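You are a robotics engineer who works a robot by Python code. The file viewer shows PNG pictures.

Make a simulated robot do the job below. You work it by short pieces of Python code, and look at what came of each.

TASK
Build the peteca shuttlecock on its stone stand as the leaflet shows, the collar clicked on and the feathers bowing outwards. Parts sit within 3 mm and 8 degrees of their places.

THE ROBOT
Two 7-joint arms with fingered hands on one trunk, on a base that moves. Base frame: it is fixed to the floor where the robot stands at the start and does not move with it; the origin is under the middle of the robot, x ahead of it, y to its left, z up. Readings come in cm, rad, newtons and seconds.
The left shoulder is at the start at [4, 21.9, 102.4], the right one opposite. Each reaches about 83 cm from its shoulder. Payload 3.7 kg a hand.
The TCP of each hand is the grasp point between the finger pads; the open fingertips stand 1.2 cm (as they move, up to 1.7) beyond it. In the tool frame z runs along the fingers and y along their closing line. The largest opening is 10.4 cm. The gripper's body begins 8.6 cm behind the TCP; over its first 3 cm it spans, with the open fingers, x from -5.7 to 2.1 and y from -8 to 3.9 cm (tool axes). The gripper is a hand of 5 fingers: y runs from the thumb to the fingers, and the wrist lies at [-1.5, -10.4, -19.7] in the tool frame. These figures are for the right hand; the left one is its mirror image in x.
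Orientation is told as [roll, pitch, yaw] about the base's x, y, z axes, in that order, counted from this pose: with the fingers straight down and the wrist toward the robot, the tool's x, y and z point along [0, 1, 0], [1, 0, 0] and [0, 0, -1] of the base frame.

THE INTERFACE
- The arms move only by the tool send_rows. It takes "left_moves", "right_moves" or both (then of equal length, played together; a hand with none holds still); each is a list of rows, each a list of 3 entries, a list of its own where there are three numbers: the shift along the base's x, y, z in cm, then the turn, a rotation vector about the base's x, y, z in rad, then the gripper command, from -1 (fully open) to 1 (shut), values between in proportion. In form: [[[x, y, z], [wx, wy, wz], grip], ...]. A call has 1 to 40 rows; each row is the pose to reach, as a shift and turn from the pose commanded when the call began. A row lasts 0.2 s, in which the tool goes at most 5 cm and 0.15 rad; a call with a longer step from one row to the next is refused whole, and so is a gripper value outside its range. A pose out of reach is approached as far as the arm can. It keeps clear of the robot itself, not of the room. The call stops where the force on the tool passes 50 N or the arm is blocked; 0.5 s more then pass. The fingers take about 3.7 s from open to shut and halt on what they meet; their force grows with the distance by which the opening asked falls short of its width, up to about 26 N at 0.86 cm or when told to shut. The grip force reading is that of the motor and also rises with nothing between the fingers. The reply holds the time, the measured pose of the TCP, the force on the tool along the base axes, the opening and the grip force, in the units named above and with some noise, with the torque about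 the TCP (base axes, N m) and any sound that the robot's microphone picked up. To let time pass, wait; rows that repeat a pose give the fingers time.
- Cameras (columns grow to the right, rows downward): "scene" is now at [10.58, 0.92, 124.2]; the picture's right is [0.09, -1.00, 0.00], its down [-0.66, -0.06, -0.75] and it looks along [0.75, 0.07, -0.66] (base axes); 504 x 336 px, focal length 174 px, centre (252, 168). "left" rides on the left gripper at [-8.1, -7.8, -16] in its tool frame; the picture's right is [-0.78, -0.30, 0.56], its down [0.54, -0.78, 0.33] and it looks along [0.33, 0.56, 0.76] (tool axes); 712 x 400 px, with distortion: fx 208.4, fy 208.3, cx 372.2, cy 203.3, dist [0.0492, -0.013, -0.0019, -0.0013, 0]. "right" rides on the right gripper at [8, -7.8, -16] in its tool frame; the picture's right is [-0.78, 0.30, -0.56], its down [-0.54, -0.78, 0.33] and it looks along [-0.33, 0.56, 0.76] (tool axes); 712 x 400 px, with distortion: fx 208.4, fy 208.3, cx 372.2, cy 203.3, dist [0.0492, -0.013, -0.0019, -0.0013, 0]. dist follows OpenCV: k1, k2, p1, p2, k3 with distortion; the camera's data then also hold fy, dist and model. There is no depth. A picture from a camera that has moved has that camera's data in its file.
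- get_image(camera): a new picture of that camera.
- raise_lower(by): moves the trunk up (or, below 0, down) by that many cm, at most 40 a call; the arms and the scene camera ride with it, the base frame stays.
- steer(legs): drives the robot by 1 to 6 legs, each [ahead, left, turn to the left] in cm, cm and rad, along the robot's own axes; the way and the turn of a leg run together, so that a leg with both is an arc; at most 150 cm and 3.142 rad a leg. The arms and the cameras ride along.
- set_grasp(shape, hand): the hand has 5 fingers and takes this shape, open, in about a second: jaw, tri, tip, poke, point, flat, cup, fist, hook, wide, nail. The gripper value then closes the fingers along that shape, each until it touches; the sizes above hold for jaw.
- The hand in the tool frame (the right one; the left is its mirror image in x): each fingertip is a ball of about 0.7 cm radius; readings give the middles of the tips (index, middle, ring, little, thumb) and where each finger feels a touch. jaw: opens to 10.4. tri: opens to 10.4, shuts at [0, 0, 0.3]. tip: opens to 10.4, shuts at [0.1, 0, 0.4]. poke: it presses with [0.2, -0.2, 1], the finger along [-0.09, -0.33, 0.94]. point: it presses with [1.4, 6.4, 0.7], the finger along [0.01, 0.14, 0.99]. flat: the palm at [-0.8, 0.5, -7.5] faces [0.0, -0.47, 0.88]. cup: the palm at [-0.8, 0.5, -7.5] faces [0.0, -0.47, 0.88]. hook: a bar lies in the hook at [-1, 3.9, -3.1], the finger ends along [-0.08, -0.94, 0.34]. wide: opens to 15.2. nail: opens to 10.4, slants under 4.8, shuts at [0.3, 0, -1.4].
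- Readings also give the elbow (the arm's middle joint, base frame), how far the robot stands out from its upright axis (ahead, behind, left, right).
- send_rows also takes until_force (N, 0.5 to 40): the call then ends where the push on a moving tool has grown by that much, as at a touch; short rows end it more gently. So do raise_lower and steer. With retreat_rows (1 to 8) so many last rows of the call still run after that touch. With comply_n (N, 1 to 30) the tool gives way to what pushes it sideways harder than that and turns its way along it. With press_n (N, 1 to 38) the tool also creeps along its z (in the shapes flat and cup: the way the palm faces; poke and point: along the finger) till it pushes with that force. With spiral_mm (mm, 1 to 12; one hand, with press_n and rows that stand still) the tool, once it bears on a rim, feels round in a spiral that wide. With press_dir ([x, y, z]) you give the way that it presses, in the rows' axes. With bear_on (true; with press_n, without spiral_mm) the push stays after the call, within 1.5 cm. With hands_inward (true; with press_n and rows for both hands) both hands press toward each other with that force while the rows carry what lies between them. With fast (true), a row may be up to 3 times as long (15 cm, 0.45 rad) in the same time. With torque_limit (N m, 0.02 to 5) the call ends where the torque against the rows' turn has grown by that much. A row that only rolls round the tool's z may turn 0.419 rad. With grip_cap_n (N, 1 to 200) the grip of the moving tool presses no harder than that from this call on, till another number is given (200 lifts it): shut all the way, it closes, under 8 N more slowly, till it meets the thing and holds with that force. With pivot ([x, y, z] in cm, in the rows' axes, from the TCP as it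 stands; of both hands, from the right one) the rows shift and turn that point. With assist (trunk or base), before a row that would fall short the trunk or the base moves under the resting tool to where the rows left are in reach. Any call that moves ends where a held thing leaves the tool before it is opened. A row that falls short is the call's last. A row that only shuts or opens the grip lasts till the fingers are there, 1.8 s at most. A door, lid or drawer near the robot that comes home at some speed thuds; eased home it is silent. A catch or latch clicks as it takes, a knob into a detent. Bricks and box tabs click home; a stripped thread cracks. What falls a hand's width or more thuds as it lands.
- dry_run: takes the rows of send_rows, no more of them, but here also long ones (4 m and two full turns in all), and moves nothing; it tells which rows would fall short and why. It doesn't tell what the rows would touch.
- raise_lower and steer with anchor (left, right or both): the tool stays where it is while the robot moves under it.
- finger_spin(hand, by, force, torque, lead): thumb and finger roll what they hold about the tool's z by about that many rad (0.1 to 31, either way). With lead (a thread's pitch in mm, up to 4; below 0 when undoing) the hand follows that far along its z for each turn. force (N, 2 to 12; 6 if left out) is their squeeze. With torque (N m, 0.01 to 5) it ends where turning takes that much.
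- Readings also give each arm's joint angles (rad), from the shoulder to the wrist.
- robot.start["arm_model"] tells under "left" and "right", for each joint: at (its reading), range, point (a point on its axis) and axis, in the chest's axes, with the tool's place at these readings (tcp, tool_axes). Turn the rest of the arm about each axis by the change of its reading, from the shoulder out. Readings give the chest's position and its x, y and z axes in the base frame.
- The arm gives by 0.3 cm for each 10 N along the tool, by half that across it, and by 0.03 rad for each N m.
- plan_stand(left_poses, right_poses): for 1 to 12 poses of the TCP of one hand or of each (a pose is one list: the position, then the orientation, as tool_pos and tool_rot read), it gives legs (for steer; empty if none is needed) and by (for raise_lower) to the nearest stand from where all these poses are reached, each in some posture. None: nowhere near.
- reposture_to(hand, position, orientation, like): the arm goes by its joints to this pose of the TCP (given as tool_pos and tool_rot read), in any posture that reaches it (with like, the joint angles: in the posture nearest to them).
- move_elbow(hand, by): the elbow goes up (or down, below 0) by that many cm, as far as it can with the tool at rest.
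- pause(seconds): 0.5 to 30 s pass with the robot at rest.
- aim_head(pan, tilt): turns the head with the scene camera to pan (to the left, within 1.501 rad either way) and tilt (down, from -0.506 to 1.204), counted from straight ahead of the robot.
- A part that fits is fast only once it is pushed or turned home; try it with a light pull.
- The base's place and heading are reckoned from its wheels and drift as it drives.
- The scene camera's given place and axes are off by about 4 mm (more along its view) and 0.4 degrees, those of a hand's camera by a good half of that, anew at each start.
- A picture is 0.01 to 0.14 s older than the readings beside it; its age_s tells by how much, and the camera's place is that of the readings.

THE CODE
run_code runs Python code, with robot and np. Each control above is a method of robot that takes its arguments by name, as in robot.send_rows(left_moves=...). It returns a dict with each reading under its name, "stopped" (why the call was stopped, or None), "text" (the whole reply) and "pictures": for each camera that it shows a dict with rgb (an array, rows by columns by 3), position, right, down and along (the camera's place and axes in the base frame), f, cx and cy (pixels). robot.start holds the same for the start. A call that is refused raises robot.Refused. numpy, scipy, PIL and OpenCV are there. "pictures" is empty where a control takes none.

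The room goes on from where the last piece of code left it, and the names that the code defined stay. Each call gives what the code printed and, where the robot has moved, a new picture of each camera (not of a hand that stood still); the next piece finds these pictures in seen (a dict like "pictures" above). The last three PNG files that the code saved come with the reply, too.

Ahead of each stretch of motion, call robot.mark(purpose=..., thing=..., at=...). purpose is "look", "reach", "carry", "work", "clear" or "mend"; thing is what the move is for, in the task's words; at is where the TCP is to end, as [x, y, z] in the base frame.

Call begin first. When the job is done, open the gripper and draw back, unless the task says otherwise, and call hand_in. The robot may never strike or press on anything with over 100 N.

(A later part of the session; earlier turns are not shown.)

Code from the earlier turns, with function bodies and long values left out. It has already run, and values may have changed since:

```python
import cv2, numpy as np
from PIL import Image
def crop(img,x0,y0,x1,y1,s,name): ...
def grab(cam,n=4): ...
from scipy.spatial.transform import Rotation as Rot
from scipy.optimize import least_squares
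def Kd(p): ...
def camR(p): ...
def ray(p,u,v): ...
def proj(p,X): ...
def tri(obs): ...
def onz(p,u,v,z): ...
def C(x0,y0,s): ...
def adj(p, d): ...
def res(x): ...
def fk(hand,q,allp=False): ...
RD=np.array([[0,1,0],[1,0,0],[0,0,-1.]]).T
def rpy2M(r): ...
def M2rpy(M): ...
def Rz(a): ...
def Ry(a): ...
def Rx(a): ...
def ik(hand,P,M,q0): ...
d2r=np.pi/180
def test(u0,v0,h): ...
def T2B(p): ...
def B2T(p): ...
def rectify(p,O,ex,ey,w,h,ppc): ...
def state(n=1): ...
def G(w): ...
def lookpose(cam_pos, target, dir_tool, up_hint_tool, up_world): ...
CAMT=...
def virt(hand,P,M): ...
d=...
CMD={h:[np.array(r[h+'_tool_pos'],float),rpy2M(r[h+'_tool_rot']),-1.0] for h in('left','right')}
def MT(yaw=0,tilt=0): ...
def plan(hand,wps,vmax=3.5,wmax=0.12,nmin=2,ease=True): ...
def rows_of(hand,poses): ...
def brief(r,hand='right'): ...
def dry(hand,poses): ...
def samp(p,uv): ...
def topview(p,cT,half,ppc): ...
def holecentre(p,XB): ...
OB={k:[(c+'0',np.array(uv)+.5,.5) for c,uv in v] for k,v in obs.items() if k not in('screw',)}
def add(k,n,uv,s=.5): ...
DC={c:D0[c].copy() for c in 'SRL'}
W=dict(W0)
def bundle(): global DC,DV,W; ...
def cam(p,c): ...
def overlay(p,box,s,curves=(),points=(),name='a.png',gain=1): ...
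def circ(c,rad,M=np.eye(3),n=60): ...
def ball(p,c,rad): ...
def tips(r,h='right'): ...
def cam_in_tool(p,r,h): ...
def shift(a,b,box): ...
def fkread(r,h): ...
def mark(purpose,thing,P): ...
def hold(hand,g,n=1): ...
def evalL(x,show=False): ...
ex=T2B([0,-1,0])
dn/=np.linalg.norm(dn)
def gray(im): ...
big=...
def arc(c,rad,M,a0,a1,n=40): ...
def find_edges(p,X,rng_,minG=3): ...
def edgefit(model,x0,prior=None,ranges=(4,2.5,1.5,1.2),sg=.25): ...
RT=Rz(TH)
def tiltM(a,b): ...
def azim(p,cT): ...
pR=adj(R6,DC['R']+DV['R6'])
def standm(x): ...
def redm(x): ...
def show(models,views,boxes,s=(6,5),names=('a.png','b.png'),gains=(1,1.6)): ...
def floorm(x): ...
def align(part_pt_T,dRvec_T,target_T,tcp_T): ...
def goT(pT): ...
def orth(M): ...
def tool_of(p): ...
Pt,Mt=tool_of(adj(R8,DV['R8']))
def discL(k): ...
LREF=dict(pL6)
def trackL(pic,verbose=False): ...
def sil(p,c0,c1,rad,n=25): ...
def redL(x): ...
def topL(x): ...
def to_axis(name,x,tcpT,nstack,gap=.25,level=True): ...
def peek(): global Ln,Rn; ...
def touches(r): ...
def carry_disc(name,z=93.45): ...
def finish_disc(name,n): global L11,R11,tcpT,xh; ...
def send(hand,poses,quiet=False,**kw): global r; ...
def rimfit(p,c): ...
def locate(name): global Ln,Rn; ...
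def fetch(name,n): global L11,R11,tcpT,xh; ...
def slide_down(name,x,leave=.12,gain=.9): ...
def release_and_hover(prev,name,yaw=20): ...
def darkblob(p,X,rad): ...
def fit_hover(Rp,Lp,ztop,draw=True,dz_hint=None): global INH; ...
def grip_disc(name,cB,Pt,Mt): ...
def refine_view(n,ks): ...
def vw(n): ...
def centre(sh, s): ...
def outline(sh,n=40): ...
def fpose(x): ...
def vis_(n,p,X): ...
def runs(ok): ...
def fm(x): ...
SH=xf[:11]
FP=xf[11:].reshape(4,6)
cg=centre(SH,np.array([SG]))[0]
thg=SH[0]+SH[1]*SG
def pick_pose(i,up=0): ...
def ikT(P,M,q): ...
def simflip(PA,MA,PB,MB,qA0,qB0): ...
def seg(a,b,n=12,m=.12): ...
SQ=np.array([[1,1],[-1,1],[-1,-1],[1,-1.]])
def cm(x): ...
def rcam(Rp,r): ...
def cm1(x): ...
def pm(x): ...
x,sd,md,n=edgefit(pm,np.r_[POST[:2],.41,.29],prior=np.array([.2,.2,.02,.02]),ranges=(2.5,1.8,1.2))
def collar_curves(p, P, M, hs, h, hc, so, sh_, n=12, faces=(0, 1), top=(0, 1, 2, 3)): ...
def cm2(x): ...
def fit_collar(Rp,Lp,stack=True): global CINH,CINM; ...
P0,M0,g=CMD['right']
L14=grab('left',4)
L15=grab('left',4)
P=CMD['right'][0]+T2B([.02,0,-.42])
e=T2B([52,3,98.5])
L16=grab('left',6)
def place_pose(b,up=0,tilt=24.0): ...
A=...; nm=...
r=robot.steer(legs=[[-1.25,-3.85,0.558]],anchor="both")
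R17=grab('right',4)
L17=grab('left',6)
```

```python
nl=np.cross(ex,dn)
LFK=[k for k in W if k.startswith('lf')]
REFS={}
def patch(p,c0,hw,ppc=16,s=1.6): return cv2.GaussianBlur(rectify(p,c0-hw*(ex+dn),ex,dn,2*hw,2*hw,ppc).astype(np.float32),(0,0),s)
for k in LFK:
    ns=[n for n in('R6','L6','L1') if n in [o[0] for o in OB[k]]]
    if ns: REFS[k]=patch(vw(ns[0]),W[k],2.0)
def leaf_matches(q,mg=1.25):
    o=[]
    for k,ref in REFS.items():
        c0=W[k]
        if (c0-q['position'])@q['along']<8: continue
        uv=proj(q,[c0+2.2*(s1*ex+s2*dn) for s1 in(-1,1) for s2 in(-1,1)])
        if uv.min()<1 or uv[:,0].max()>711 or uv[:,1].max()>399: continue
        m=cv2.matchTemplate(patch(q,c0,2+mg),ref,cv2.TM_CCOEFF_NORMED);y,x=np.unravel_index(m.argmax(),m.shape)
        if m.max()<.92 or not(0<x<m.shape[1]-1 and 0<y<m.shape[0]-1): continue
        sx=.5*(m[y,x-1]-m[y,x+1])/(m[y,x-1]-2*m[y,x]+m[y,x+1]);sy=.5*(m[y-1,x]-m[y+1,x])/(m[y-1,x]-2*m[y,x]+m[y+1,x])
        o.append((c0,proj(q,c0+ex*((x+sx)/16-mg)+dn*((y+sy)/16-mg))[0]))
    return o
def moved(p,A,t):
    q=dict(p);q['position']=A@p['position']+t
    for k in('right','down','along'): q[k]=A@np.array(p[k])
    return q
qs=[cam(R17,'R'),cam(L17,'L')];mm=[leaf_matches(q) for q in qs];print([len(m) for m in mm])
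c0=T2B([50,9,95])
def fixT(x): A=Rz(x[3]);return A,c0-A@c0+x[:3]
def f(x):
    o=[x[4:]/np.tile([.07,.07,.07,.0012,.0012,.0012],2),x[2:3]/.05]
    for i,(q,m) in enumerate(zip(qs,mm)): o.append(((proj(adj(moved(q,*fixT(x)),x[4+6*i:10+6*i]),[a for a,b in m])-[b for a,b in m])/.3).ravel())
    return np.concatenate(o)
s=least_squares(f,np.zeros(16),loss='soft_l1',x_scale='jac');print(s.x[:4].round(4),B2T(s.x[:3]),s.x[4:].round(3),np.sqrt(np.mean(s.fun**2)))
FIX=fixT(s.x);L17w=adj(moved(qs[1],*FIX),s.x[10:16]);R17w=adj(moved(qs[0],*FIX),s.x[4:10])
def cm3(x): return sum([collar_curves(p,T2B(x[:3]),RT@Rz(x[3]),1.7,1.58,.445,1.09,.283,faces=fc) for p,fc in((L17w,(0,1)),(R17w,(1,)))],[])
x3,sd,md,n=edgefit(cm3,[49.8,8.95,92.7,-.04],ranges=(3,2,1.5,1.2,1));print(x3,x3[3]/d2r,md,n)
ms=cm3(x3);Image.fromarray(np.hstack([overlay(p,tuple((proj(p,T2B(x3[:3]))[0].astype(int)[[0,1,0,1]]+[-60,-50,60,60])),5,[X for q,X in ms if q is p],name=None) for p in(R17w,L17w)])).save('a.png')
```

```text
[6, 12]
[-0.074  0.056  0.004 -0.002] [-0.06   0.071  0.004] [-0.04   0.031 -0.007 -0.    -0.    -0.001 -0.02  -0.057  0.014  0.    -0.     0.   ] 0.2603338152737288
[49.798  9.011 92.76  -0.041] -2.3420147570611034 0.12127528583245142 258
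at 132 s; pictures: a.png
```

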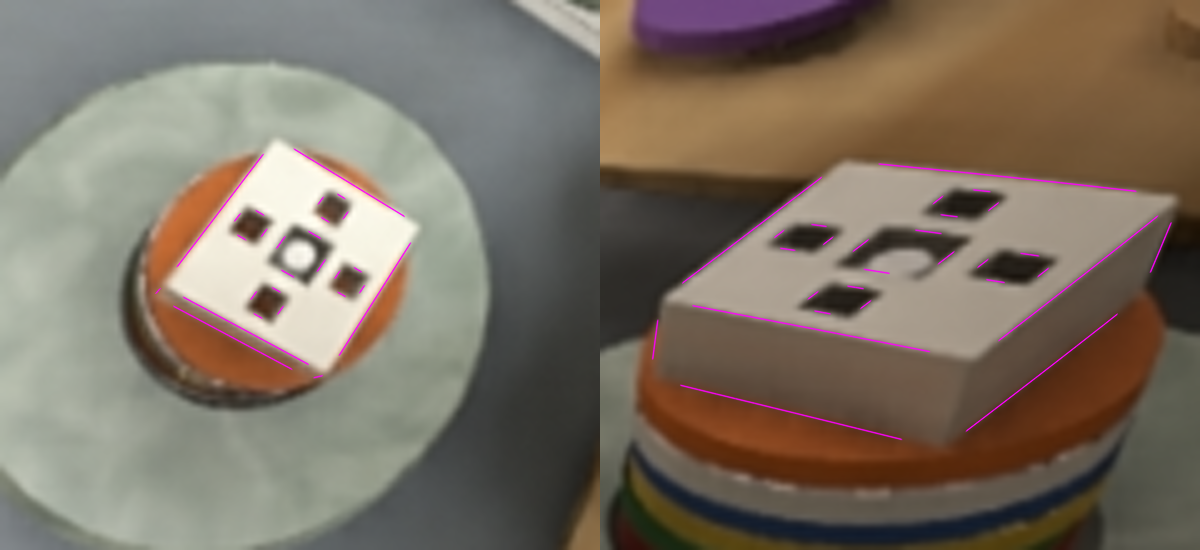

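```python
CMD['right'][0]=np.array(r['right_tool_pos'])-T2B([-.22,-.12,.2]);CMD['right'][1]=Rz(.013)@CMD['right'][1]
CMD['left'][0]=np.array(r['left_tool_pos']);CMD['left'][1]=rpy2M(r['left_tool_rot'])
LREF0=LREF;LREF=dict(L17w)
COL=x3.copy()
def grasp_pose(i,inward=.02):
    P,M=fpose(FP[i]);piv=P-M[:,2]*1.9;M2=M@Ry(-inward);P2=piv+M2[:,2]*1.9
    Mt=M2@Ry(thg)@RD;return P2+M2@cg-.35*Mt[:,2],Mt
BI=T2B([-.25,-.12,.2])
def approach(i,w=3.0):
    P,M=grasp_pose(i);P=P-BI;h=P-6.3*M[:,2]
    return [(h+T2B([-4.5,0,1.6]),M,G(w)),(h+T2B([-.4,0,.3]),M,G(w)),(P-3*M[:,2],M,G(w)),(P,M,G(2.0))]
for i in range(4): print('pick',i,B2T(grasp_pose(i)[0]));t=robot.dry_run(right_moves=rows_of('right',approach(i)))['text'];print(t.split('\n')[0])
for bs in([0],[45,90],[45,96],[-45,-90],[-90,-174]):
    t=robot.dry_run(right_moves=rows_of('right',approach(0)[-1:]+[place_pose(b-2.4,2.5) for b in bs]+[place_pose(bs[-1]-2.4)]))['text'];print(bs,t.split('\n')[0])
pl=plan('right',[(T2B([64,-6.5,103.5]),MT(0,16),G(3.4))]+approach(0),vmax=3);dry('right',pl)
for P,M,g in pl: print(B2T(P).round(1),'cam',B2T(P+M@[8,-7.8,-16]).round(1),'index',B2T(P+M@[.9,2.3,.4]).round(1))
```

```text
pick 0 [76.593 -9.418 97.855]
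every row is in reach
pick 1 [ 76.715 -16.92   97.845]
every row is in reach
pick 2 [ 76.847 -24.445  97.821]
every row is in reach
pick 3 [ 76.854 -31.917  97.778]
every row is in reach
[0] every row is in reach
[45, 90] every row is in reach
[45, 96] every row is in reach
[-45, -90] every row is in reach
[-90, -174] every row is in reach
16 rows: every row is in reach
right fingertips at the last pose, as now bent (base frame): [[78.8, 9.0, 96.4], [79.1, 7.2, 96.4], [79.0, 5.5, 103.3], [79.4, 4.5, 103.9], [74.1, 7.0, 98.9]]
[52.5  2.6 98.7] cam [ 46.   10.6 115.3] index [54.8  3.6 98.1]
[53.5  1.4 99.4] cam [ 47.3   9.3 116.1] index [55.8  2.3 98.7]
[ 55.1  -0.5 100.3] cam [ 49.4   7.5 117.2] index [57.3  0.5 99.6]
[ 57.   -2.4 101.3] cam [ 51.9   5.6 118.3] index [ 59.2  -1.5 100.5]
[ 59.1  -4.1 102.1] cam [ 54.7   3.9 119.4] index [ 61.3  -3.2 101.3]
[ 61.5  -5.5 102.9] cam [ 57.7   2.5 120.3] index [ 63.6  -4.6 102. ]
[ 64.1  -6.5 103.5] cam [ 61.    1.5 121. ] index [ 66.2  -5.6 102.5]
[ 66.8  -7.3 104. ] cam [ 64.4   0.8 121.7] index [ 68.8  -6.4 102.9]
[ 69.5  -8.  104.5] cam [ 67.9   0.1 122.2] index [ 71.5  -7.1 103.3]
[ 72.3  -8.6 104.8] cam [ 71.3  -0.6 122.6] index [ 74.2  -7.7 103.6]
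[ 75.   -9.3 105. ] cam [ 74.8  -1.2 122.7] index [ 76.9  -8.4 103.6]
[ 77.8  -9.4 104.5] cam [ 77.6  -1.3 122.2] index [ 79.7  -8.5 103.1]
[ 78.8  -9.3 102.4] cam [ 78.6  -1.2 120.2] index [ 80.8  -8.4 101.1]
[ 78.   -9.3 100. ] cam [ 77.7  -1.2 117.8] index [79.9 -8.4 98.6]
[77.3 -9.3 98.4] cam [ 77.   -1.2 116.2] index [79.2 -8.4 97.1]
[76.8 -9.3 97.7] cam [ 76.6  -1.2 115.4] index [78.8 -8.4 96.3]
at 132 s; pictures: scene
```

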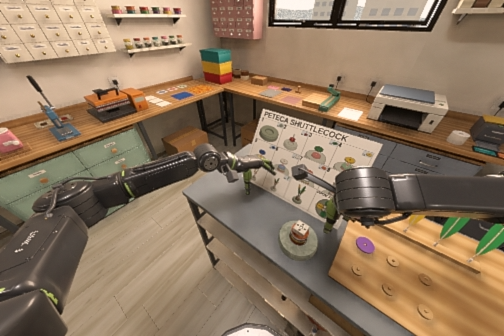

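```python
def approach(i,w=3.0):
    P,M=grasp_pose(i);P=P-BI;h=P-6.6*M[:,2]
    return [(h+T2B([-4.5,0,1.7]),M,G(w)),(h+T2B([-.4,0,.3]),M,G(w)),(P-3.2*M[:,2],M,G(w)),(P,M,G(1.8))]
pl=plan('right',[(T2B([64,-6.5,103.8]),MT(0,16),G(3.4))]+approach(0),vmax=2.2)
mark("reach","yellow feather",pl[-1][0]);send('right',pl);rf=r
Rf=grab('right',4);p,Pm,Mt=rcam(Rf,r)
def feather_lines(P,M,foot=2.7,hw=.235):
    Tt=lambda X:X@M.T+P;o=[Tt(outline(SH)),Tt(centre(SH,np.linspace(0,2,5)))]
    sq=np.vstack([SQ,SQ[:1]])*hw
    o+=[Tt(np.c_[sq,np.zeros(5)]),Tt(np.c_[sq,-foot*np.ones(5)])]+[Tt(np.array([np.r_[c,0],np.r_[c,-foot]])) for c in sq[:4]];return o
overlay(p,(270,170,450,320),6,feather_lines(*fpose(FP[0]),foot=1.1)+[ball(p,t,.6) for t in tips(r)[[0,1,4]]]);
```

```text
stopped None | T [76.55 -9.35 97.91] err [-0.29 -0.06  0.26] [0.005 0.003 0.002] F [0.4 0.2 0.2] w 1.69 gf 0.1 q [1.669, 1.063, -1.587, 1.382, -1.695, 1.517, -2.255]
    right_fingertips: [[0.92, 1.56, 0.45], [-0.92, 1.57, 0.42], [-2.52, -0.72, -5.55], [-3.53, -0.86, -6.15], [-0.01, -1.57, 0.36]]
    right joints allow a turn about the tool's z of: [1.396, -0.524]
    chest position: [11.9, -0.09, 116.32]
at 137 s; pictures: scene, right, a.png
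```

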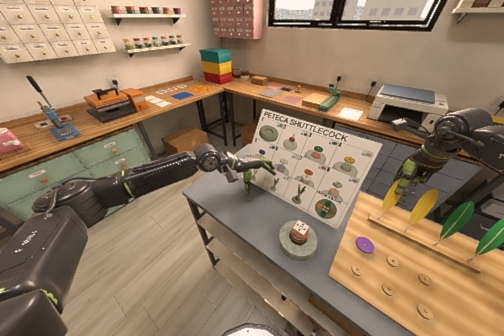

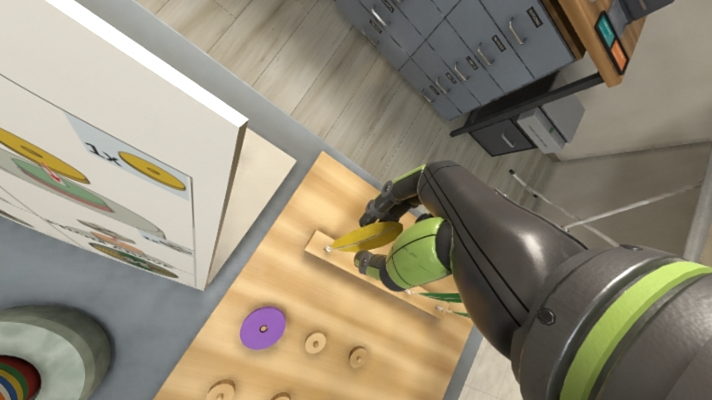

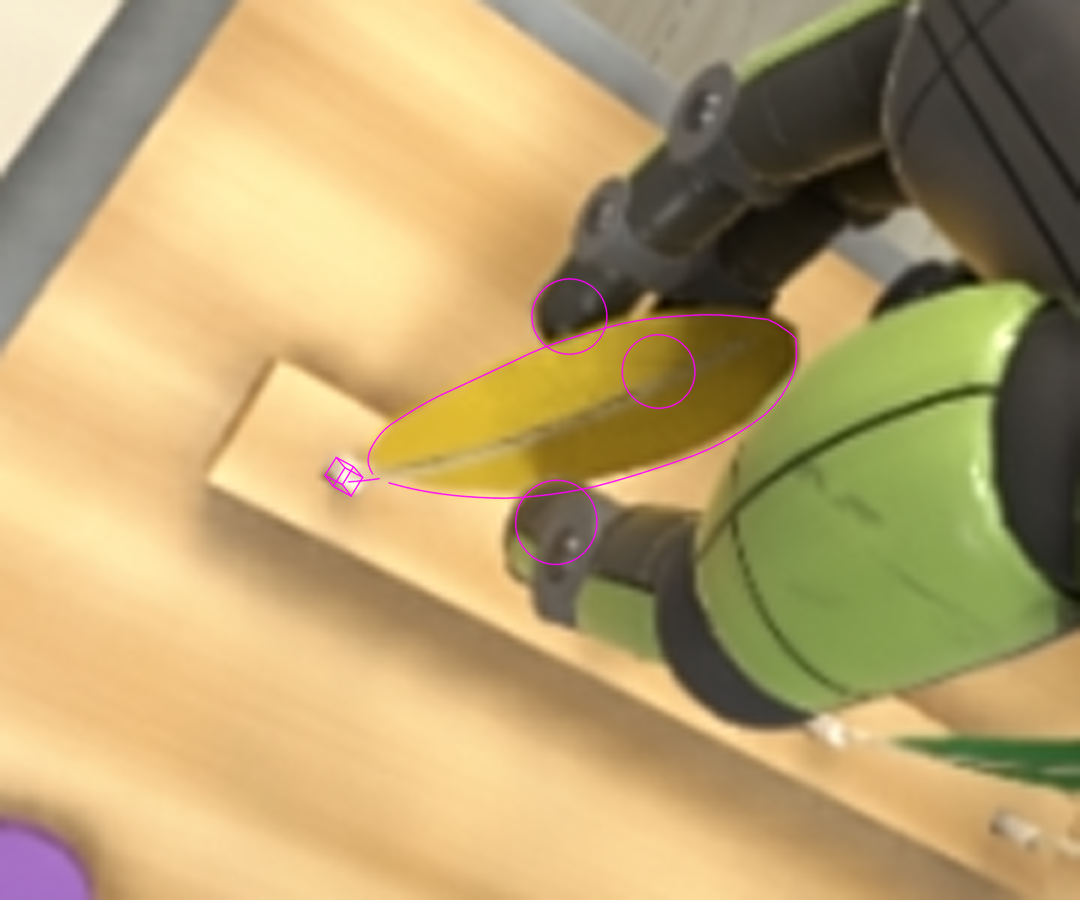

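```python
send('right',hold('right',1.0,2),grip_cap_n=10)
Rg=grab('right',4);p,Pm,Mt=rcam(Rg,r);rg=r
overlay(p,(300,190,430,300),8,feather_lines(*fpose(FP[0]),foot=1.1)+[ball(p,t,.6) for t in tips(r)[[0,1,4]]]);
```

```text
stopped None | T [76.59 -9.4  98.06] err [-0.25 -0.11  0.41] [0.005 0.003 0.002] F [-0.4  0.4 -0.3] w 0.01 gf 9.7 q [1.67, 1.061, -1.587, 1.382, -1.695, 1.518, -2.255]
    right_mean force: [0.01, 0.07, 0.1]
    right_fingertips: [[0.93, 0.73, 0.36], [-0.95, 0.6, 0.41], [-2.49, -0.73, -5.75], [-3.62, -0.76, -6.4], [0.02, -0.54, 0.34]]
    right_touch: [[0.83, 0.17, 0.4], [-0.98, 0.15, 0.44], -, -, [0.02, -0.01, 0.36]]
    right joints allow a turn about the tool's z of: [1.396, -0.524]
    chest position: [11.91, -0.09, 116.32]
at 138 s; pictures: scene, right, a.png
```

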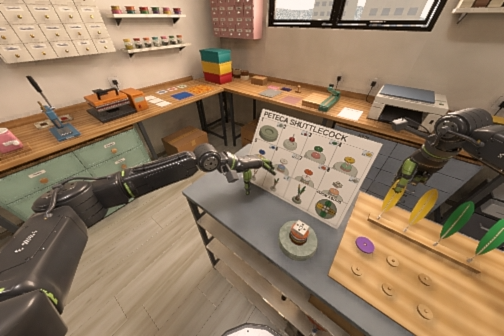

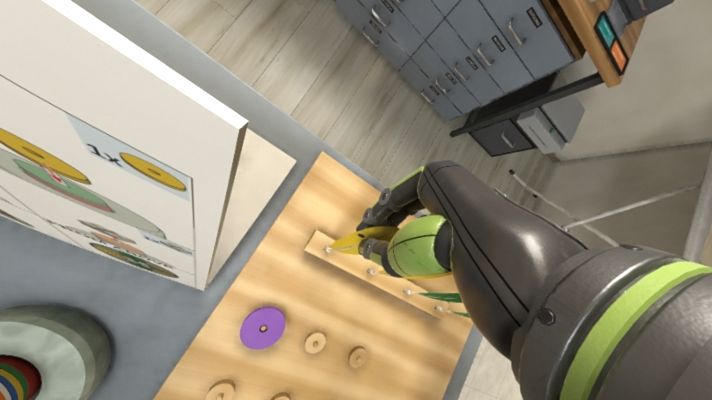

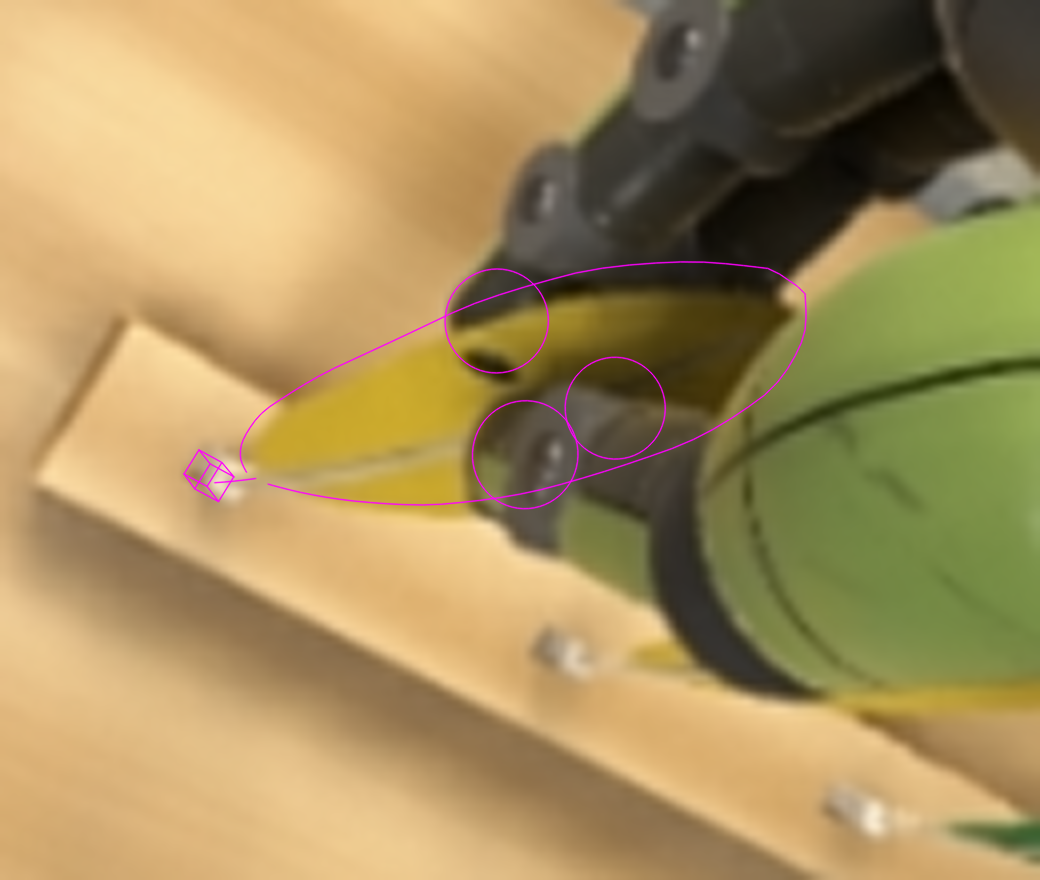

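```python
P=CMD['right'][0]+[0,0,3.0];mark("carry","yellow feather",P)
send('right',plan('right',[(P,None,None)],vmax=.5),until_force=5);rh=r
Rh=grab('right',4);Lh=grab('left',4);p,Pm,Mt=rcam(Rh,r)
a=overlay(p,(300,200,430,290),6,name=None);b=overlay(Lh,(480,0,570,90),6,name=None,gain=1.5);Image.fromarray(np.hstack([a,b])).save('a.png')
```

```text
stopped None | T [ 76.36  -9.26 100.92] err [-0.48  0.04  0.27] [0.005 0.003 0.002] F [ 0.9 -0.5 -0.8] w 0.01 gf 9.6 q [1.719, 1.052, -1.564, 1.367, -1.682, 1.585, -2.269]
    right_fingertips: [[0.93, 0.73, 0.36], [-0.95, 0.6, 0.41], [-2.55, -0.45, -6.51], [-3.74, -0.46, -7.05], [0.02, -0.54, 0.34]]
    right_touch: [[0.81, 0.2, 0.47], [-0.89, 0.12, 0.35], -, -, [-0.03, 0.01, 0.35]]
    right joints allow a turn about the tool's z of: [1.396, -0.524]
    chest position: [11.9, -0.09, 116.32]
at 141 s; pictures: scene, right, a.png
```

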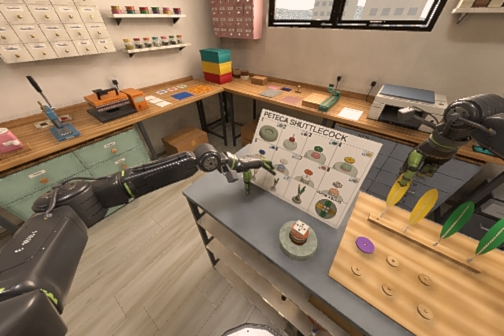

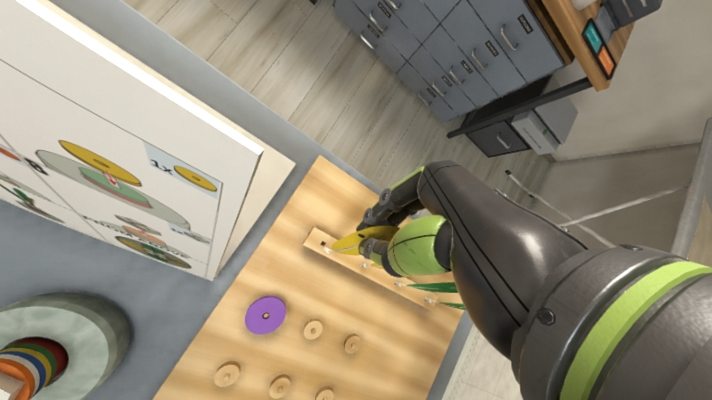

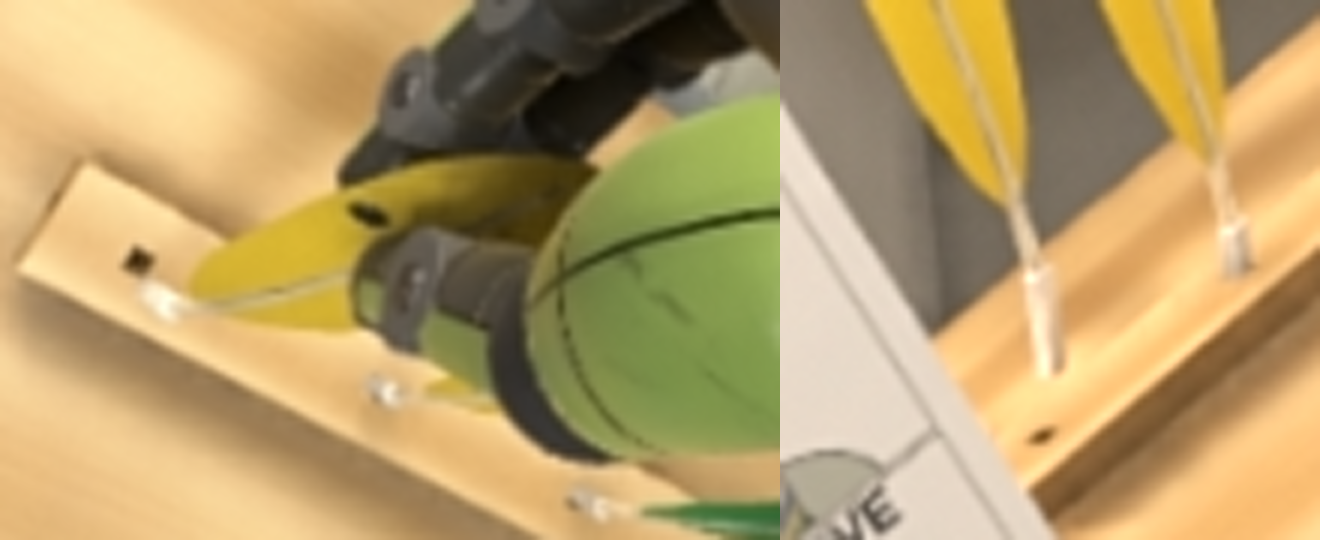

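```python
FOOT={'len':2.65,'hw':.235,'lean':.03}
def footbot(P,M): return P-FOOT['len']*(M@Ry(FOOT['lean']))[:,2]
def nominal_inhand(i,inward=.02):
    P,M=fpose(FP[i]);piv=P-M[:,2]*1.9;M2=M@Ry(-inward);P2=piv+M2[:,2]*1.9;Pt,Mt=grasp_pose(i)
    return [Mt.T@(P2-Pt)+[0,.05,.1],Mt.T@M2]
FH=nominal_inhand(0)
def socket(b):
    a=b*d2r+COL[3];return T2B(COL[:3]+1.09*np.array([np.cos(a),np.sin(a),0])),RT@Rz(a)
def tool_for(b,up):
    S_,A=socket(b);Mf=A@Ry(-FOOT['lean']);Pf=S_+[0,0,up+FOOT['len']];Mt=Mf@FH[1].T;return Pf-Mt@FH[0],Mt
def show_path(pl):
    for P,M,g in pl: print(B2T(P).round(1),'cam',B2T(P+M@[8,-7.8,-16]).round(1),'foot',B2T(footbot(P+M@FH[0],M@FH[1])).round(1))
Pe,Me=tool_for(-90,1.2);Pe=Pe-BI;P0=CMD['right'][0]
pl=plan('right',[(P0+T2B([-5,0,3.5]),MT(-15,25),None),(T2B([56,-3,109]),MT(-68,25),None),(Pe+[0,0,1.2],Me,None),(Pe,Me,None)],vmax=2.5,wmax=.1)
assert 'every row' in dry('right',pl);show_path(pl[::2])
mark("carry","yellow feather",Pe);send('right',pl);ri=r
Ri=grab('right',6);Li=grab('left',6);p,Pm,Mt=rcam(Ri,r);pL=trackL(Li,True)
fl=feather_lines(Pm+Mt@FH[0],Mt@FH[1])
overlay(p,(290,205,410,295),9,name='a.png');overlay(pL,(570,0,712,190),6,fl,name='b.png',gain=1.4);
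```

```text
20 rows: every row is in reach
right fingertips at the last pose, as now bent (base frame): [[48.4, 14.8, 106.6], [46.6, 14.6, 106.6], [45.3, 12.5, 113.3], [44.2, 12.0, 113.9], [47.3, 15.7, 107.2]]
[ 76.3  -9.3 101.1] cam [ 76.3  -1.3 118.9] foot [72.4 -9.3 88. ]
[ 73.5  -9.5 103.2] cam [ 74.6  -1.5 121. ] foot [69.7 -8.8 90.1]
[ 70.   -8.8 105. ] cam [ 72.6  -1.3 122.8] foot [66.4 -7.5 91.9]
[ 66.6  -7.8 106.4] cam [ 70.6  -0.9 124.2] foot [63.4 -5.8 93.3]
[ 63.3  -6.6 107.7] cam [ 68.5  -0.5 125.5] foot [60.5 -4.  94.5]
[ 60.1  -5.1 108.5] cam [ 66.4  -0.1 126.3] foot [57.8 -2.  95.4]
[ 56.9  -3.5 109. ] cam [ 64.    0.2 126.8] foot [55.3 -0.  95.8]
[ 53.6  -0.8 108.9] cam [ 61.2   1.6 126.7] foot [52.6  2.9 95.8]
[ 50.7   3.1 108.6] cam [ 58.7   4.2 126.4] foot [50.4  6.7 95.5]
[ 49.9   4.4 107.7] cam [ 57.9   4.6 125.5] foot [50.   8.  94.5]
stopped None | T [ 49.66   4.37 107.02] err [-0.2  -0.04  0.08] [ 0.003  0.003 -0.003] F [-0.5 -0.2  0.2] w 0.01 gf 9.7 q [2.224, 0.668, -1.88, 2.046, -1.002, 1.665, 0.311]
    right_fingertips: [[0.89, 0.71, 0.43], [-0.95, 0.6, 0.41], [-2.45, -0.42, -6.52], [-3.74, -0.46, -7.05], [0.02, -0.54, 0.34]]
    right_touch: [[0.99, 0.18, 0.38], [-0.91, 0.11, 0.39], -, -, [-0.07, 0.01, 0.33]]
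    right joints allow a turn about the tool's z of: [2.967, -1.222]
    chest position: [11.87, -0.09, 116.45]
9 [ 0.     0.044  0.004  0.001 -0.001 -0.   ]
at 146 s; pictures: scene, right, a.png, b.png
```

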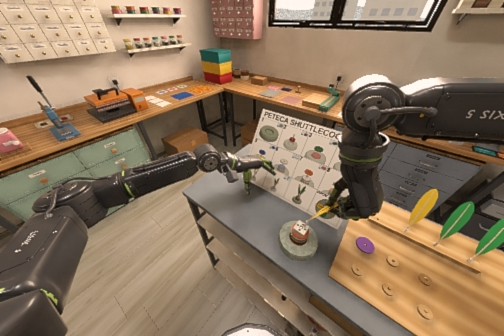

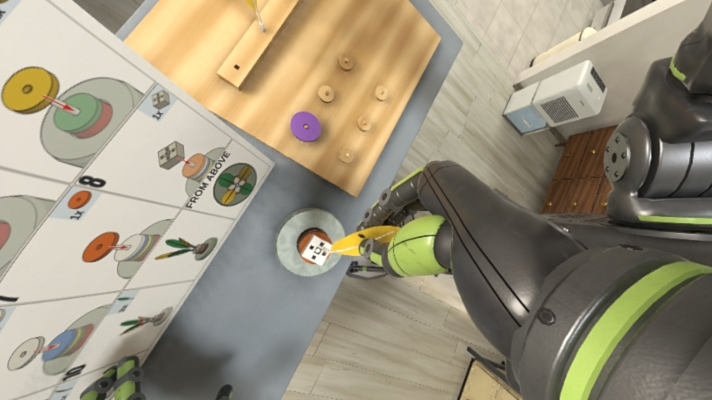

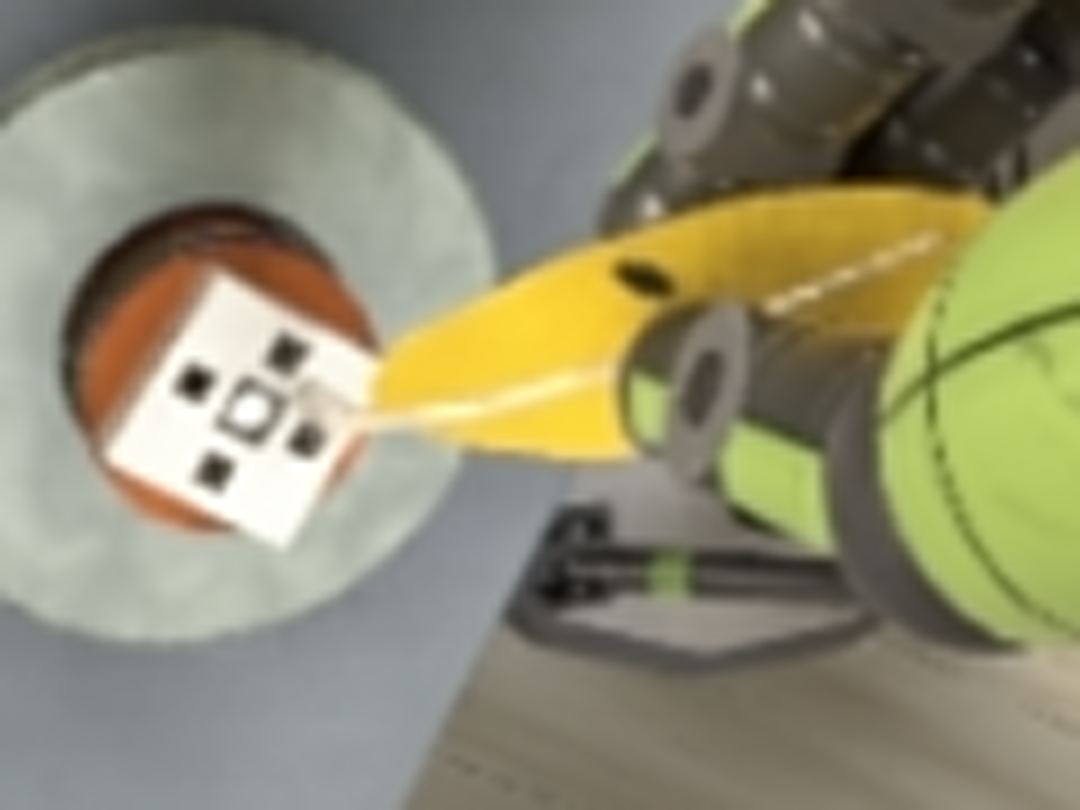

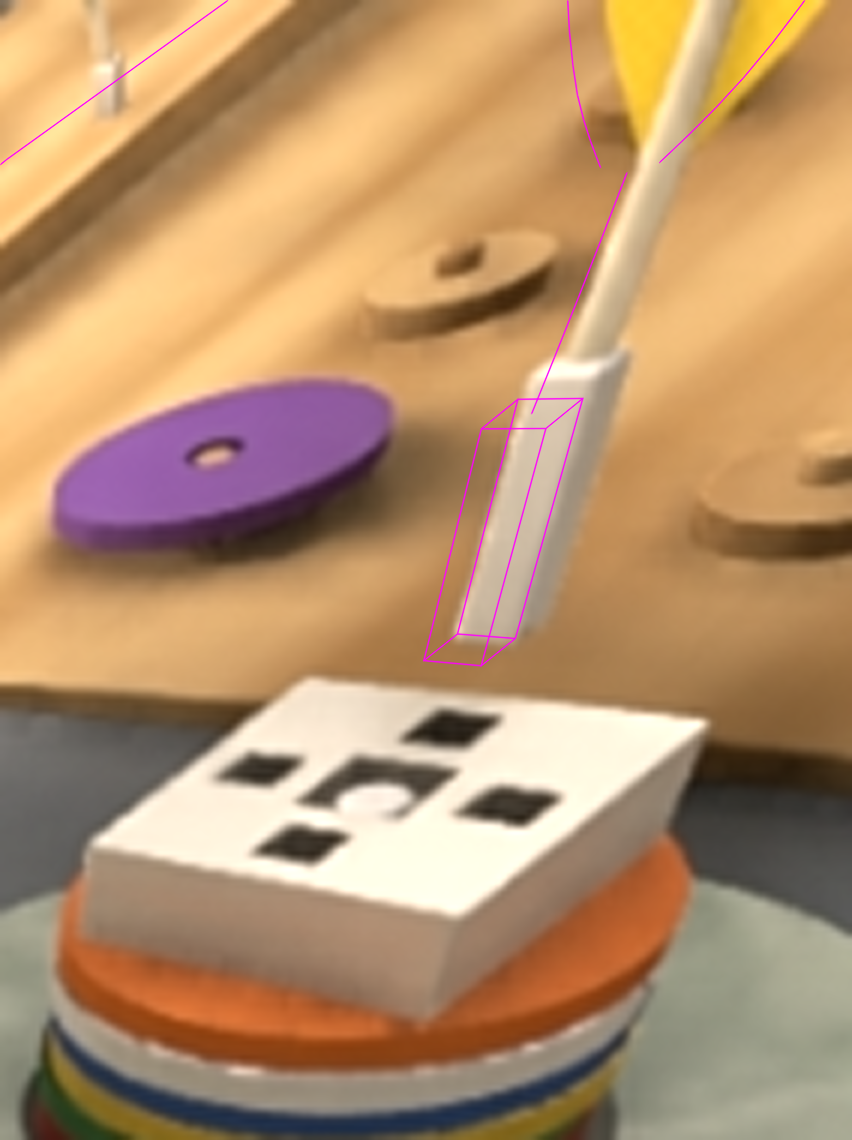

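```python
print('vane moved in hand?',shift(Rh,Ri,(338,240,358,254)),shift(Rg,Rh,(338,240,358,254)))
def regR(Rp,r):
    """right camera pose from the leaflet patches plus the collar"""
    q,Pm,Mt=rcam(Rp,r);m=leaf_matches(q,.75)
    def cmod(d): return collar_curves(adj(q,d),T2B(COL[:3]),RT@Rz(COL[3]),1.7,1.58,0,1.09,.283,faces=())
    d=np.zeros(6)
    for rg in(0,2,1.4,1):
        E=[find_edges(p,X,rg) for p,X in cmod(d)] if rg else []
        def f(d):
            o=[d/np.array([.08,.08,.08,.0015,.0015,.0015])]
            if m: o.append(((proj(adj(q,d),[a for a,b in m])-[b for a,b in m])/.6).ravel())
            if rg: o+=[(((proj(p,X)-e)*n).sum(1))[ok]/.3 for (p,X),(e,n,ok) in zip(cmod(d),E)]
            return np.concatenate(o)
        d=least_squares(f,d,loss='cauchy',x_scale='jac').x
    return adj(q,d),d,len(m)
def true_tool(pc):
    # tool pose from a calibrated right camera pose
    A=(CAMT['right'][1].T@Rot.from_rotvec(DC['R'][3:]).as_matrix()).T;t=CAMT['right'][0]+CAMT['right'][1].T@DC['R'][:3]
    M=camR(pc).T@A;return pc['position']-M@t,M
def fit_collarL(pL,**kw):
    def m(x): return collar_curves(pL,T2B([x[0],x[1],92.73]),RT@Rz(x[2]),1.7,1.58,0,1.09,x[3],20,faces=(0,1),**kw)
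    x,sd,md,n=edgefit(m,np.r_[COL[:2],COL[3],.283],ranges=(2.5,1.8,1.2,1));return np.array([x[0],x[1],92.73,x[2]]),x[3],md
COL,sh_,md=fit_collarL(pL);print('collar',COL,sh_,md)
pR,d,nm=regR(Ri,ri);print(d.round(4),nm);Pt,Mt=true_tool(pR);print(B2T(Pt))
FM=np.array([2.8,.24,.03,0,-.15,.16,.25])  # foot length, half width, vane lean, vane dx, vane dz, quill radius, quill angle
def vane_frame(P,M,fm): return P+M@[fm[3],0,fm[0]+fm[4]],M@Ry(-fm[2])
def foot_faces(p,P,M):
    loc=M.T@(p['position']-P);return tuple(i for i in range(4) if loc[:2]@((SQ[i]+SQ[(i+1)%4])/2)>.3)
def foot_curves(p,P,M,fm,faces,zmin=0.,ends=True,inner=True,n=16):
    Tt=lambda X:X@M.T+P;o=[];L=fm[0]
    for i in range(4):
        a,b=SQ[i]*fm[1],SQ[(i+1)%4]*fm[1];v0,v1=(i-1)%4 in faces,i in faces
        if v0!=v1 or(v0 and v1 and inner): o.append(Tt(seg(np.r_[a,zmin],np.r_[a,L],n,.08)))
        if v1 and ends:
            o.append(Tt(seg(np.r_[a,L],np.r_[b,L],6,.25)))
            if zmin==0: o.append(Tt(seg(np.r_[a,0],np.r_[b,0],6,.25)))
    return [(p,X) for X in o]
def quill_curves(p,P,M,fm):
    c=P+M[:,2]*fm[0];dq=M@[np.sin(fm[6]),0,np.cos(fm[6])];return sil(p,c+.35*dq,c+1.6*dq,fm[5],10)
OL=outline(SH)
def inimg(p,X):
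    uv=proj(p,X);c=(X-p['position'])@camR(p).T
    return (uv[:,0]>2)&(uv[:,0]<709)&(uv[:,1]>2)&(uv[:,1]<397)&(np.hypot(c[:,0],c[:,1])<2*c[:,2])
def vane_sel_R(p,P,M,fm):
    Pv,Mv=vane_frame(P,M,fm);uv=proj(p,OL@Mv.T+Pv);i=np.arange(len(OL))
    return runs(((i<40)&(i>3)&(uv[:,0]<396))|((i>42)&(i<79)&(uv[:,0]<356)))
Pv0,Mv0=Pt+Mt@FH[0],Mt@FH[1];M0=Mv0@Ry(FM[2]);P0=footbot(Pv0,Mv0)
P0=tri([(pL,570+502/6,630/6),(pR,290+305/9,205+390/9)])[0];print('init',B2T(P0))
pLh=trackL(Lh);pRh,_,_=rcam(Rh,rh);Pth,Mth=true_tool(pRh)
fL=foot_faces(pL,P0,M0);fR=foot_faces(pR,P0,M0);selR=vane_sel_R(pR,P0,M0,FM);Pv,Mv=vane_frame(P0,M0,FM);selL=runs(inimg(pL,OL@Mv.T+Pv+[0,0,.3]))
Ph0,Mh0=Pth+Mth@Mt.T@(P0-Pt),Mth@Mt.T@M0;fLh=foot_faces(pLh,Ph0,Mh0);Pv,Mv=vane_frame(Ph0,Mh0,FM);selLh=runs(inimg(pLh,OL@Mv.T+Pv+[0,0,.3]))
def big(x):
    P=P0+T2B(x[:3]);M=M0@Rot.from_rotvec(x[3:6]).as_matrix();fm=x[6:13];Pv,Mv=vane_frame(P,M,fm);X=OL@Mv.T+Pv
    o=foot_curves(pL,P,M,fm,fL)+quill_curves(pL,P,M,fm)+[(pL,X[j]) for j in selL]+[(pR,X[j]) for j in selR]
    Ph,Mh=Pth+Mth@Mt.T@(P-Pt),Mth@Mt.T@M;Pv,Mv=vane_frame(Ph,Mh,fm);X=OL@Mv.T+Pv;dd=T2B([x[13],0,x[14]])
    o+=foot_curves(pRh,Ph,Mh,fm,fR,ends=False,inner=False,n=6)+[(pRh,X[j]) for j in selR]
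    o+=foot_curves(pLh,Ph+dd,Mh,fm,fLh,ends=False,inner=False)+quill_curves(pLh,Ph+dd,Mh,fm)+[(pLh,X[j]+dd) for j in selLh]
    return o
x,sd,md,n=edgefit(big,np.r_[np.zeros(6),FM,0,0],prior=np.array([.3,.3,.3,.05,.05,.1,.2,.03,.03,.1,.2,.03,.05,.15,.15]),ranges=(2.5,2,1.6,1.2,1))
print(x.round(3),'\n',sd.round(3),md,n);ms=big(x);xbig=x
Pf=P0+T2B(x[:3]);Mf=M0@Rot.from_rotvec(x[3:6]).as_matrix();S_,A=socket(-90);print('foot - socket (radial, tangential, up)',A.T@(Pf-S_),'rot',Rot.from_matrix(A.T@Mf).as_rotvec())
cur=lambda p:[X for q,X in ms if q is p]
Image.fromarray(np.hstack([overlay(pL,(625,0,712,135),6,cur(pL),name=None,gain=1.2),overlay(pLh,(490,0,550,81),10,cur(pLh),name=None,gain=1.2)])).save('a.png')
Image.fromarray(np.vstack([overlay(pR,(305,220,405,265),11,cur(pR)+[X for q,X in foot_curves(pR,Pf,Mf,x[6:13],fR,ends=False,inner=False)],name=None),overlay(pRh,(305,220,405,265),11,cur(pRh),name=None)])).save('b.png')
```

```text
Traceback (most recent call last):
  File "code67", line 2, in <module>
    print('vane moved in hand?',shift(Rh,Ri,(338,240,358,254)),shift(Rg,Rh,(338,240,358,254)))
                                ~~~~~^^^^^^^^^^^^^^^^^^^^^^^^^
  File "code18", line 5, in shift
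    Wm=np.eye(2,3,dtype=np.float32);cc_,Wm=cv2.findTransformECC(A,B,Wm,cv2.MOTION_TRANSLATION,(3,100,1e-6),None,3);return Wm[:,2],cc_
                                           ~~~~~~~~~~~~~~~~~~~~^^^^^^^^^^^^^^^^^^^^^^^^^^^^^^^^^^^^^^^^^^^^^^^^^^^
cv2.error: OpenCV(4.12.0) /io/opencv/modules/video/src/ecc.cpp:589: error: (-7:Iterations do not converge) The algorithm stopped before its convergence. The correlation is going to be minimized. Images may be uncorrelated or non-overlapped in function 'findTransformECC'
at 146 s; pictures: none, as the robot has not moved
```

```python
def regR(Rp,r):
    """right camera pose from the leaflet patches plus the collar"""
    q,Pm,Mt=rcam(Rp,r);m=leaf_matches(q,.75)
    def cmod(d): return collar_curves(adj(q,d),T2B(COL[:3]),RT@Rz(COL[3]),1.7,1.58,0,1.09,.283,faces=())
    d=np.zeros(6)
    for rg in(0,2,1.4,1):
        E=[find_edges(p,X,rg) for p,X in cmod(d)] if rg else []
        def f(d):
            o=[d/np.array([.08,.08,.08,.0015,.0015,.0015])]
            if m: o.append(((proj(adj(q,d),[a for a,b in m])-[b for a,b in m])/.6).ravel())
            if rg: o+=[(((proj(p,X)-e)*n).sum(1))[ok]/.3 for (p,X),(e,n,ok) in zip(cmod(d),E)]
            return np.concatenate(o)
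        d=least_squares(f,d,loss='cauchy',x_scale='jac').x
    return adj(q,d),d,len(m)
def true_tool(pc):
    A=(CAMT['right'][1].T@Rot.from_rotvec(DC['R'][3:]).as_matrix()).T;t=CAMT['right'][0]+CAMT['right'][1].T@DC['R'][:3]
    M=camR(pc).T@A;return pc['position']-M@t,M
def fit_collarL(pL,**kw):
    def m(x): return collar_curves(pL,T2B([x[0],x[1],92.73]),RT@Rz(x[2]),1.7,1.58,0,1.09,x[3],20,faces=(0,1),**kw)
    x,sd,md,n=edgefit(m,np.r_[COL[:2],COL[3],.283],ranges=(2.5,1.8,1.2,1));return np.array([x[0],x[1],92.73,x[2]]),x[3],md
COL,sh_,md=fit_collarL(pL);print('collar',COL,sh_,md)
pR,d,nm=regR(Ri,ri);print(d.round(4),nm);Pt,Mt=true_tool(pR);print(B2T(Pt))
FM=np.array([2.8,.24,.03,0,-.15,.16,.25])  # foot length, half width, vane lean, vane dx, vane dz, quill radius, quill angle
def vane_frame(P,M,fm): return P+M@[fm[3],0,fm[0]+fm[4]],M@Ry(-fm[2])
def foot_faces(p,P,M):
    loc=M.T@(p['position']-P);return tuple(i for i in range(4) if loc[:2]@((SQ[i]+SQ[(i+1)%4])/2)>.3)
def foot_curves(p,P,M,fm,faces,zmin=0.,ends=True,inner=True,n=16):
    Tt=lambda X:X@M.T+P;o=[];L=fm[0]
    for i in range(4):
        a,b=SQ[i]*fm[1],SQ[(i+1)%4]*fm[1];v0,v1=(i-1)%4 in faces,i in faces
        if v0!=v1 or(v0 and v1 and inner): o.append(Tt(seg(np.r_[a,zmin],np.r_[a,L],n,.08)))
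        if v1 and ends:
            o.append(Tt(seg(np.r_[a,L],np.r_[b,L],6,.25)))
            if zmin==0: o.append(Tt(seg(np.r_[a,0],np.r_[b,0],6,.25)))
    return [(p,X) for X in o]
def quill_curves(p,P,M,fm):
    c=P+M[:,2]*fm[0];dq=M@[np.sin(fm[6]),0,np.cos(fm[6])];return sil(p,c+.35*dq,c+1.6*dq,fm[5],10)
OL=outline(SH)
def inimg(p,X):
    uv=proj(p,X);c=(X-p['position'])@camR(p).T
    return (uv[:,0]>2)&(uv[:,0]<709)&(uv[:,1]>2)&(uv[:,1]<397)&(np.hypot(c[:,0],c[:,1])<2*c[:,2])
def vane_sel_R(p,P,M,fm):
    Pv,Mv=vane_frame(P,M,fm);uv=proj(p,OL@Mv.T+Pv);i=np.arange(len(OL))
    return runs(((i<40)&(i>3)&(uv[:,0]<396))|((i>42)&(i<79)&(uv[:,0]<356)))
Pv0,Mv0=Pt+Mt@FH[0],Mt@FH[1];M0=Mv0@Ry(FM[2])
P0=tri([(pL,570+502/6,630/6),(pR,290+305/9,205+390/9)])[0];print('init',B2T(P0))
pLh=trackL(Lh);pRh,_,_=rcam(Rh,rh);Pth,Mth=true_tool(pRh)
fL=foot_faces(pL,P0,M0);fR=foot_faces(pR,P0,M0);selR=vane_sel_R(pR,P0,M0,FM);Pv,Mv=vane_frame(P0,M0,FM);selL=runs(inimg(pL,OL@Mv.T+Pv+[0,0,.3]))
Ph0,Mh0=Pth+Mth@Mt.T@(P0-Pt),Mth@Mt.T@M0;fLh=foot_faces(pLh,Ph0,Mh0);Pv,Mv=vane_frame(Ph0,Mh0,FM);selLh=runs(inimg(pLh,OL@Mv.T+Pv+[0,0,.3]))
def big(x):
    P=P0+T2B(x[:3]);M=M0@Rot.from_rotvec(x[3:6]).as_matrix();fm=x[6:13];Pv,Mv=vane_frame(P,M,fm);X=OL@Mv.T+Pv
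    o=foot_curves(pL,P,M,fm,fL)+quill_curves(pL,P,M,fm)+[(pL,X[j]) for j in selL]+[(pR,X[j]) for j in selR]
    Ph,Mh=Pth+Mth@Mt.T@(P-Pt),Mth@Mt.T@M;Pv,Mv=vane_frame(Ph,Mh,fm);X=OL@Mv.T+Pv;dd=T2B([x[13],0,x[14]])
    o+=foot_curves(pRh,Ph,Mh,fm,fR,ends=False,inner=False,n=6)+[(pRh,X[j]) for j in selR]
    o+=foot_curves(pLh,Ph+dd,Mh,fm,fLh,ends=False,inner=False)+quill_curves(pLh,Ph+dd,Mh,fm)+[(pLh,X[j]+dd) for j in selLh]
    return o
x,sd,md,n=edgefit(big,np.r_[np.zeros(6),FM,0,0],prior=np.array([.3,.3,.3,.05,.05,.1,.2,.03,.03,.1,.2,.03,.05,.15,.15]),ranges=(2.5,2,1.6,1.2,1))
print(x.round(3),'\n',sd.round(3),md,n);ms=big(x);xbig=x
Pf=P0+T2B(x[:3]);Mf=M0@Rot.from_rotvec(x[3:6]).as_matrix();S_,A=socket(-90);print('foot - socket (radial, tangential, up)',A.T@(Pf-S_),'rot',Rot.from_matrix(A.T@Mf).as_rotvec())
cur=lambda p:[X for q,X in ms if q is p]
Image.fromarray(np.hstack([overlay(pL,(625,0,712,135),6,cur(pL),name=None,gain=1.2),overlay(pLh,(490,0,550,81),10,cur(pLh),name=None,gain=1.2)])).save('a.png')
Image.fromarray(np.vstack([overlay(pR,(305,220,405,265),11,cur(pR)+[X for q,X in foot_curves(pR,Pf,Mf,x[6:13],fR,ends=False,inner=False)],name=None),overlay(pRh,(305,220,405,265),11,cur(pRh),name=None)])).save('b.png')
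```

```text
collar [49.811  8.999 92.73  -0.039] 0.28191671734634743 0.12236635557436144
[ 0.061  0.064  0.047 -0.001  0.    -0.   ] 6
[ 49.588   4.381 106.976]
init [49.56   8.137 94.167]
[-0.    -0.048 -0.008 -0.012  0.047 -0.047  2.747  0.236  0.066 -0.065 -0.262  0.17   0.26  -0.196 -0.088] 
 [0.008 0.021 0.016 0.002 0.007 0.008 0.014 0.002 0.007 0.016 0.018 0.005 0.017 0.022 0.035] 0.14175671038939375 277
foot - socket (radial, tangential, up) [-0.171 -0.216  1.429] rot [-0.016  0.05  -0.053]
at 146 s; pictures: a.png, b.png
```

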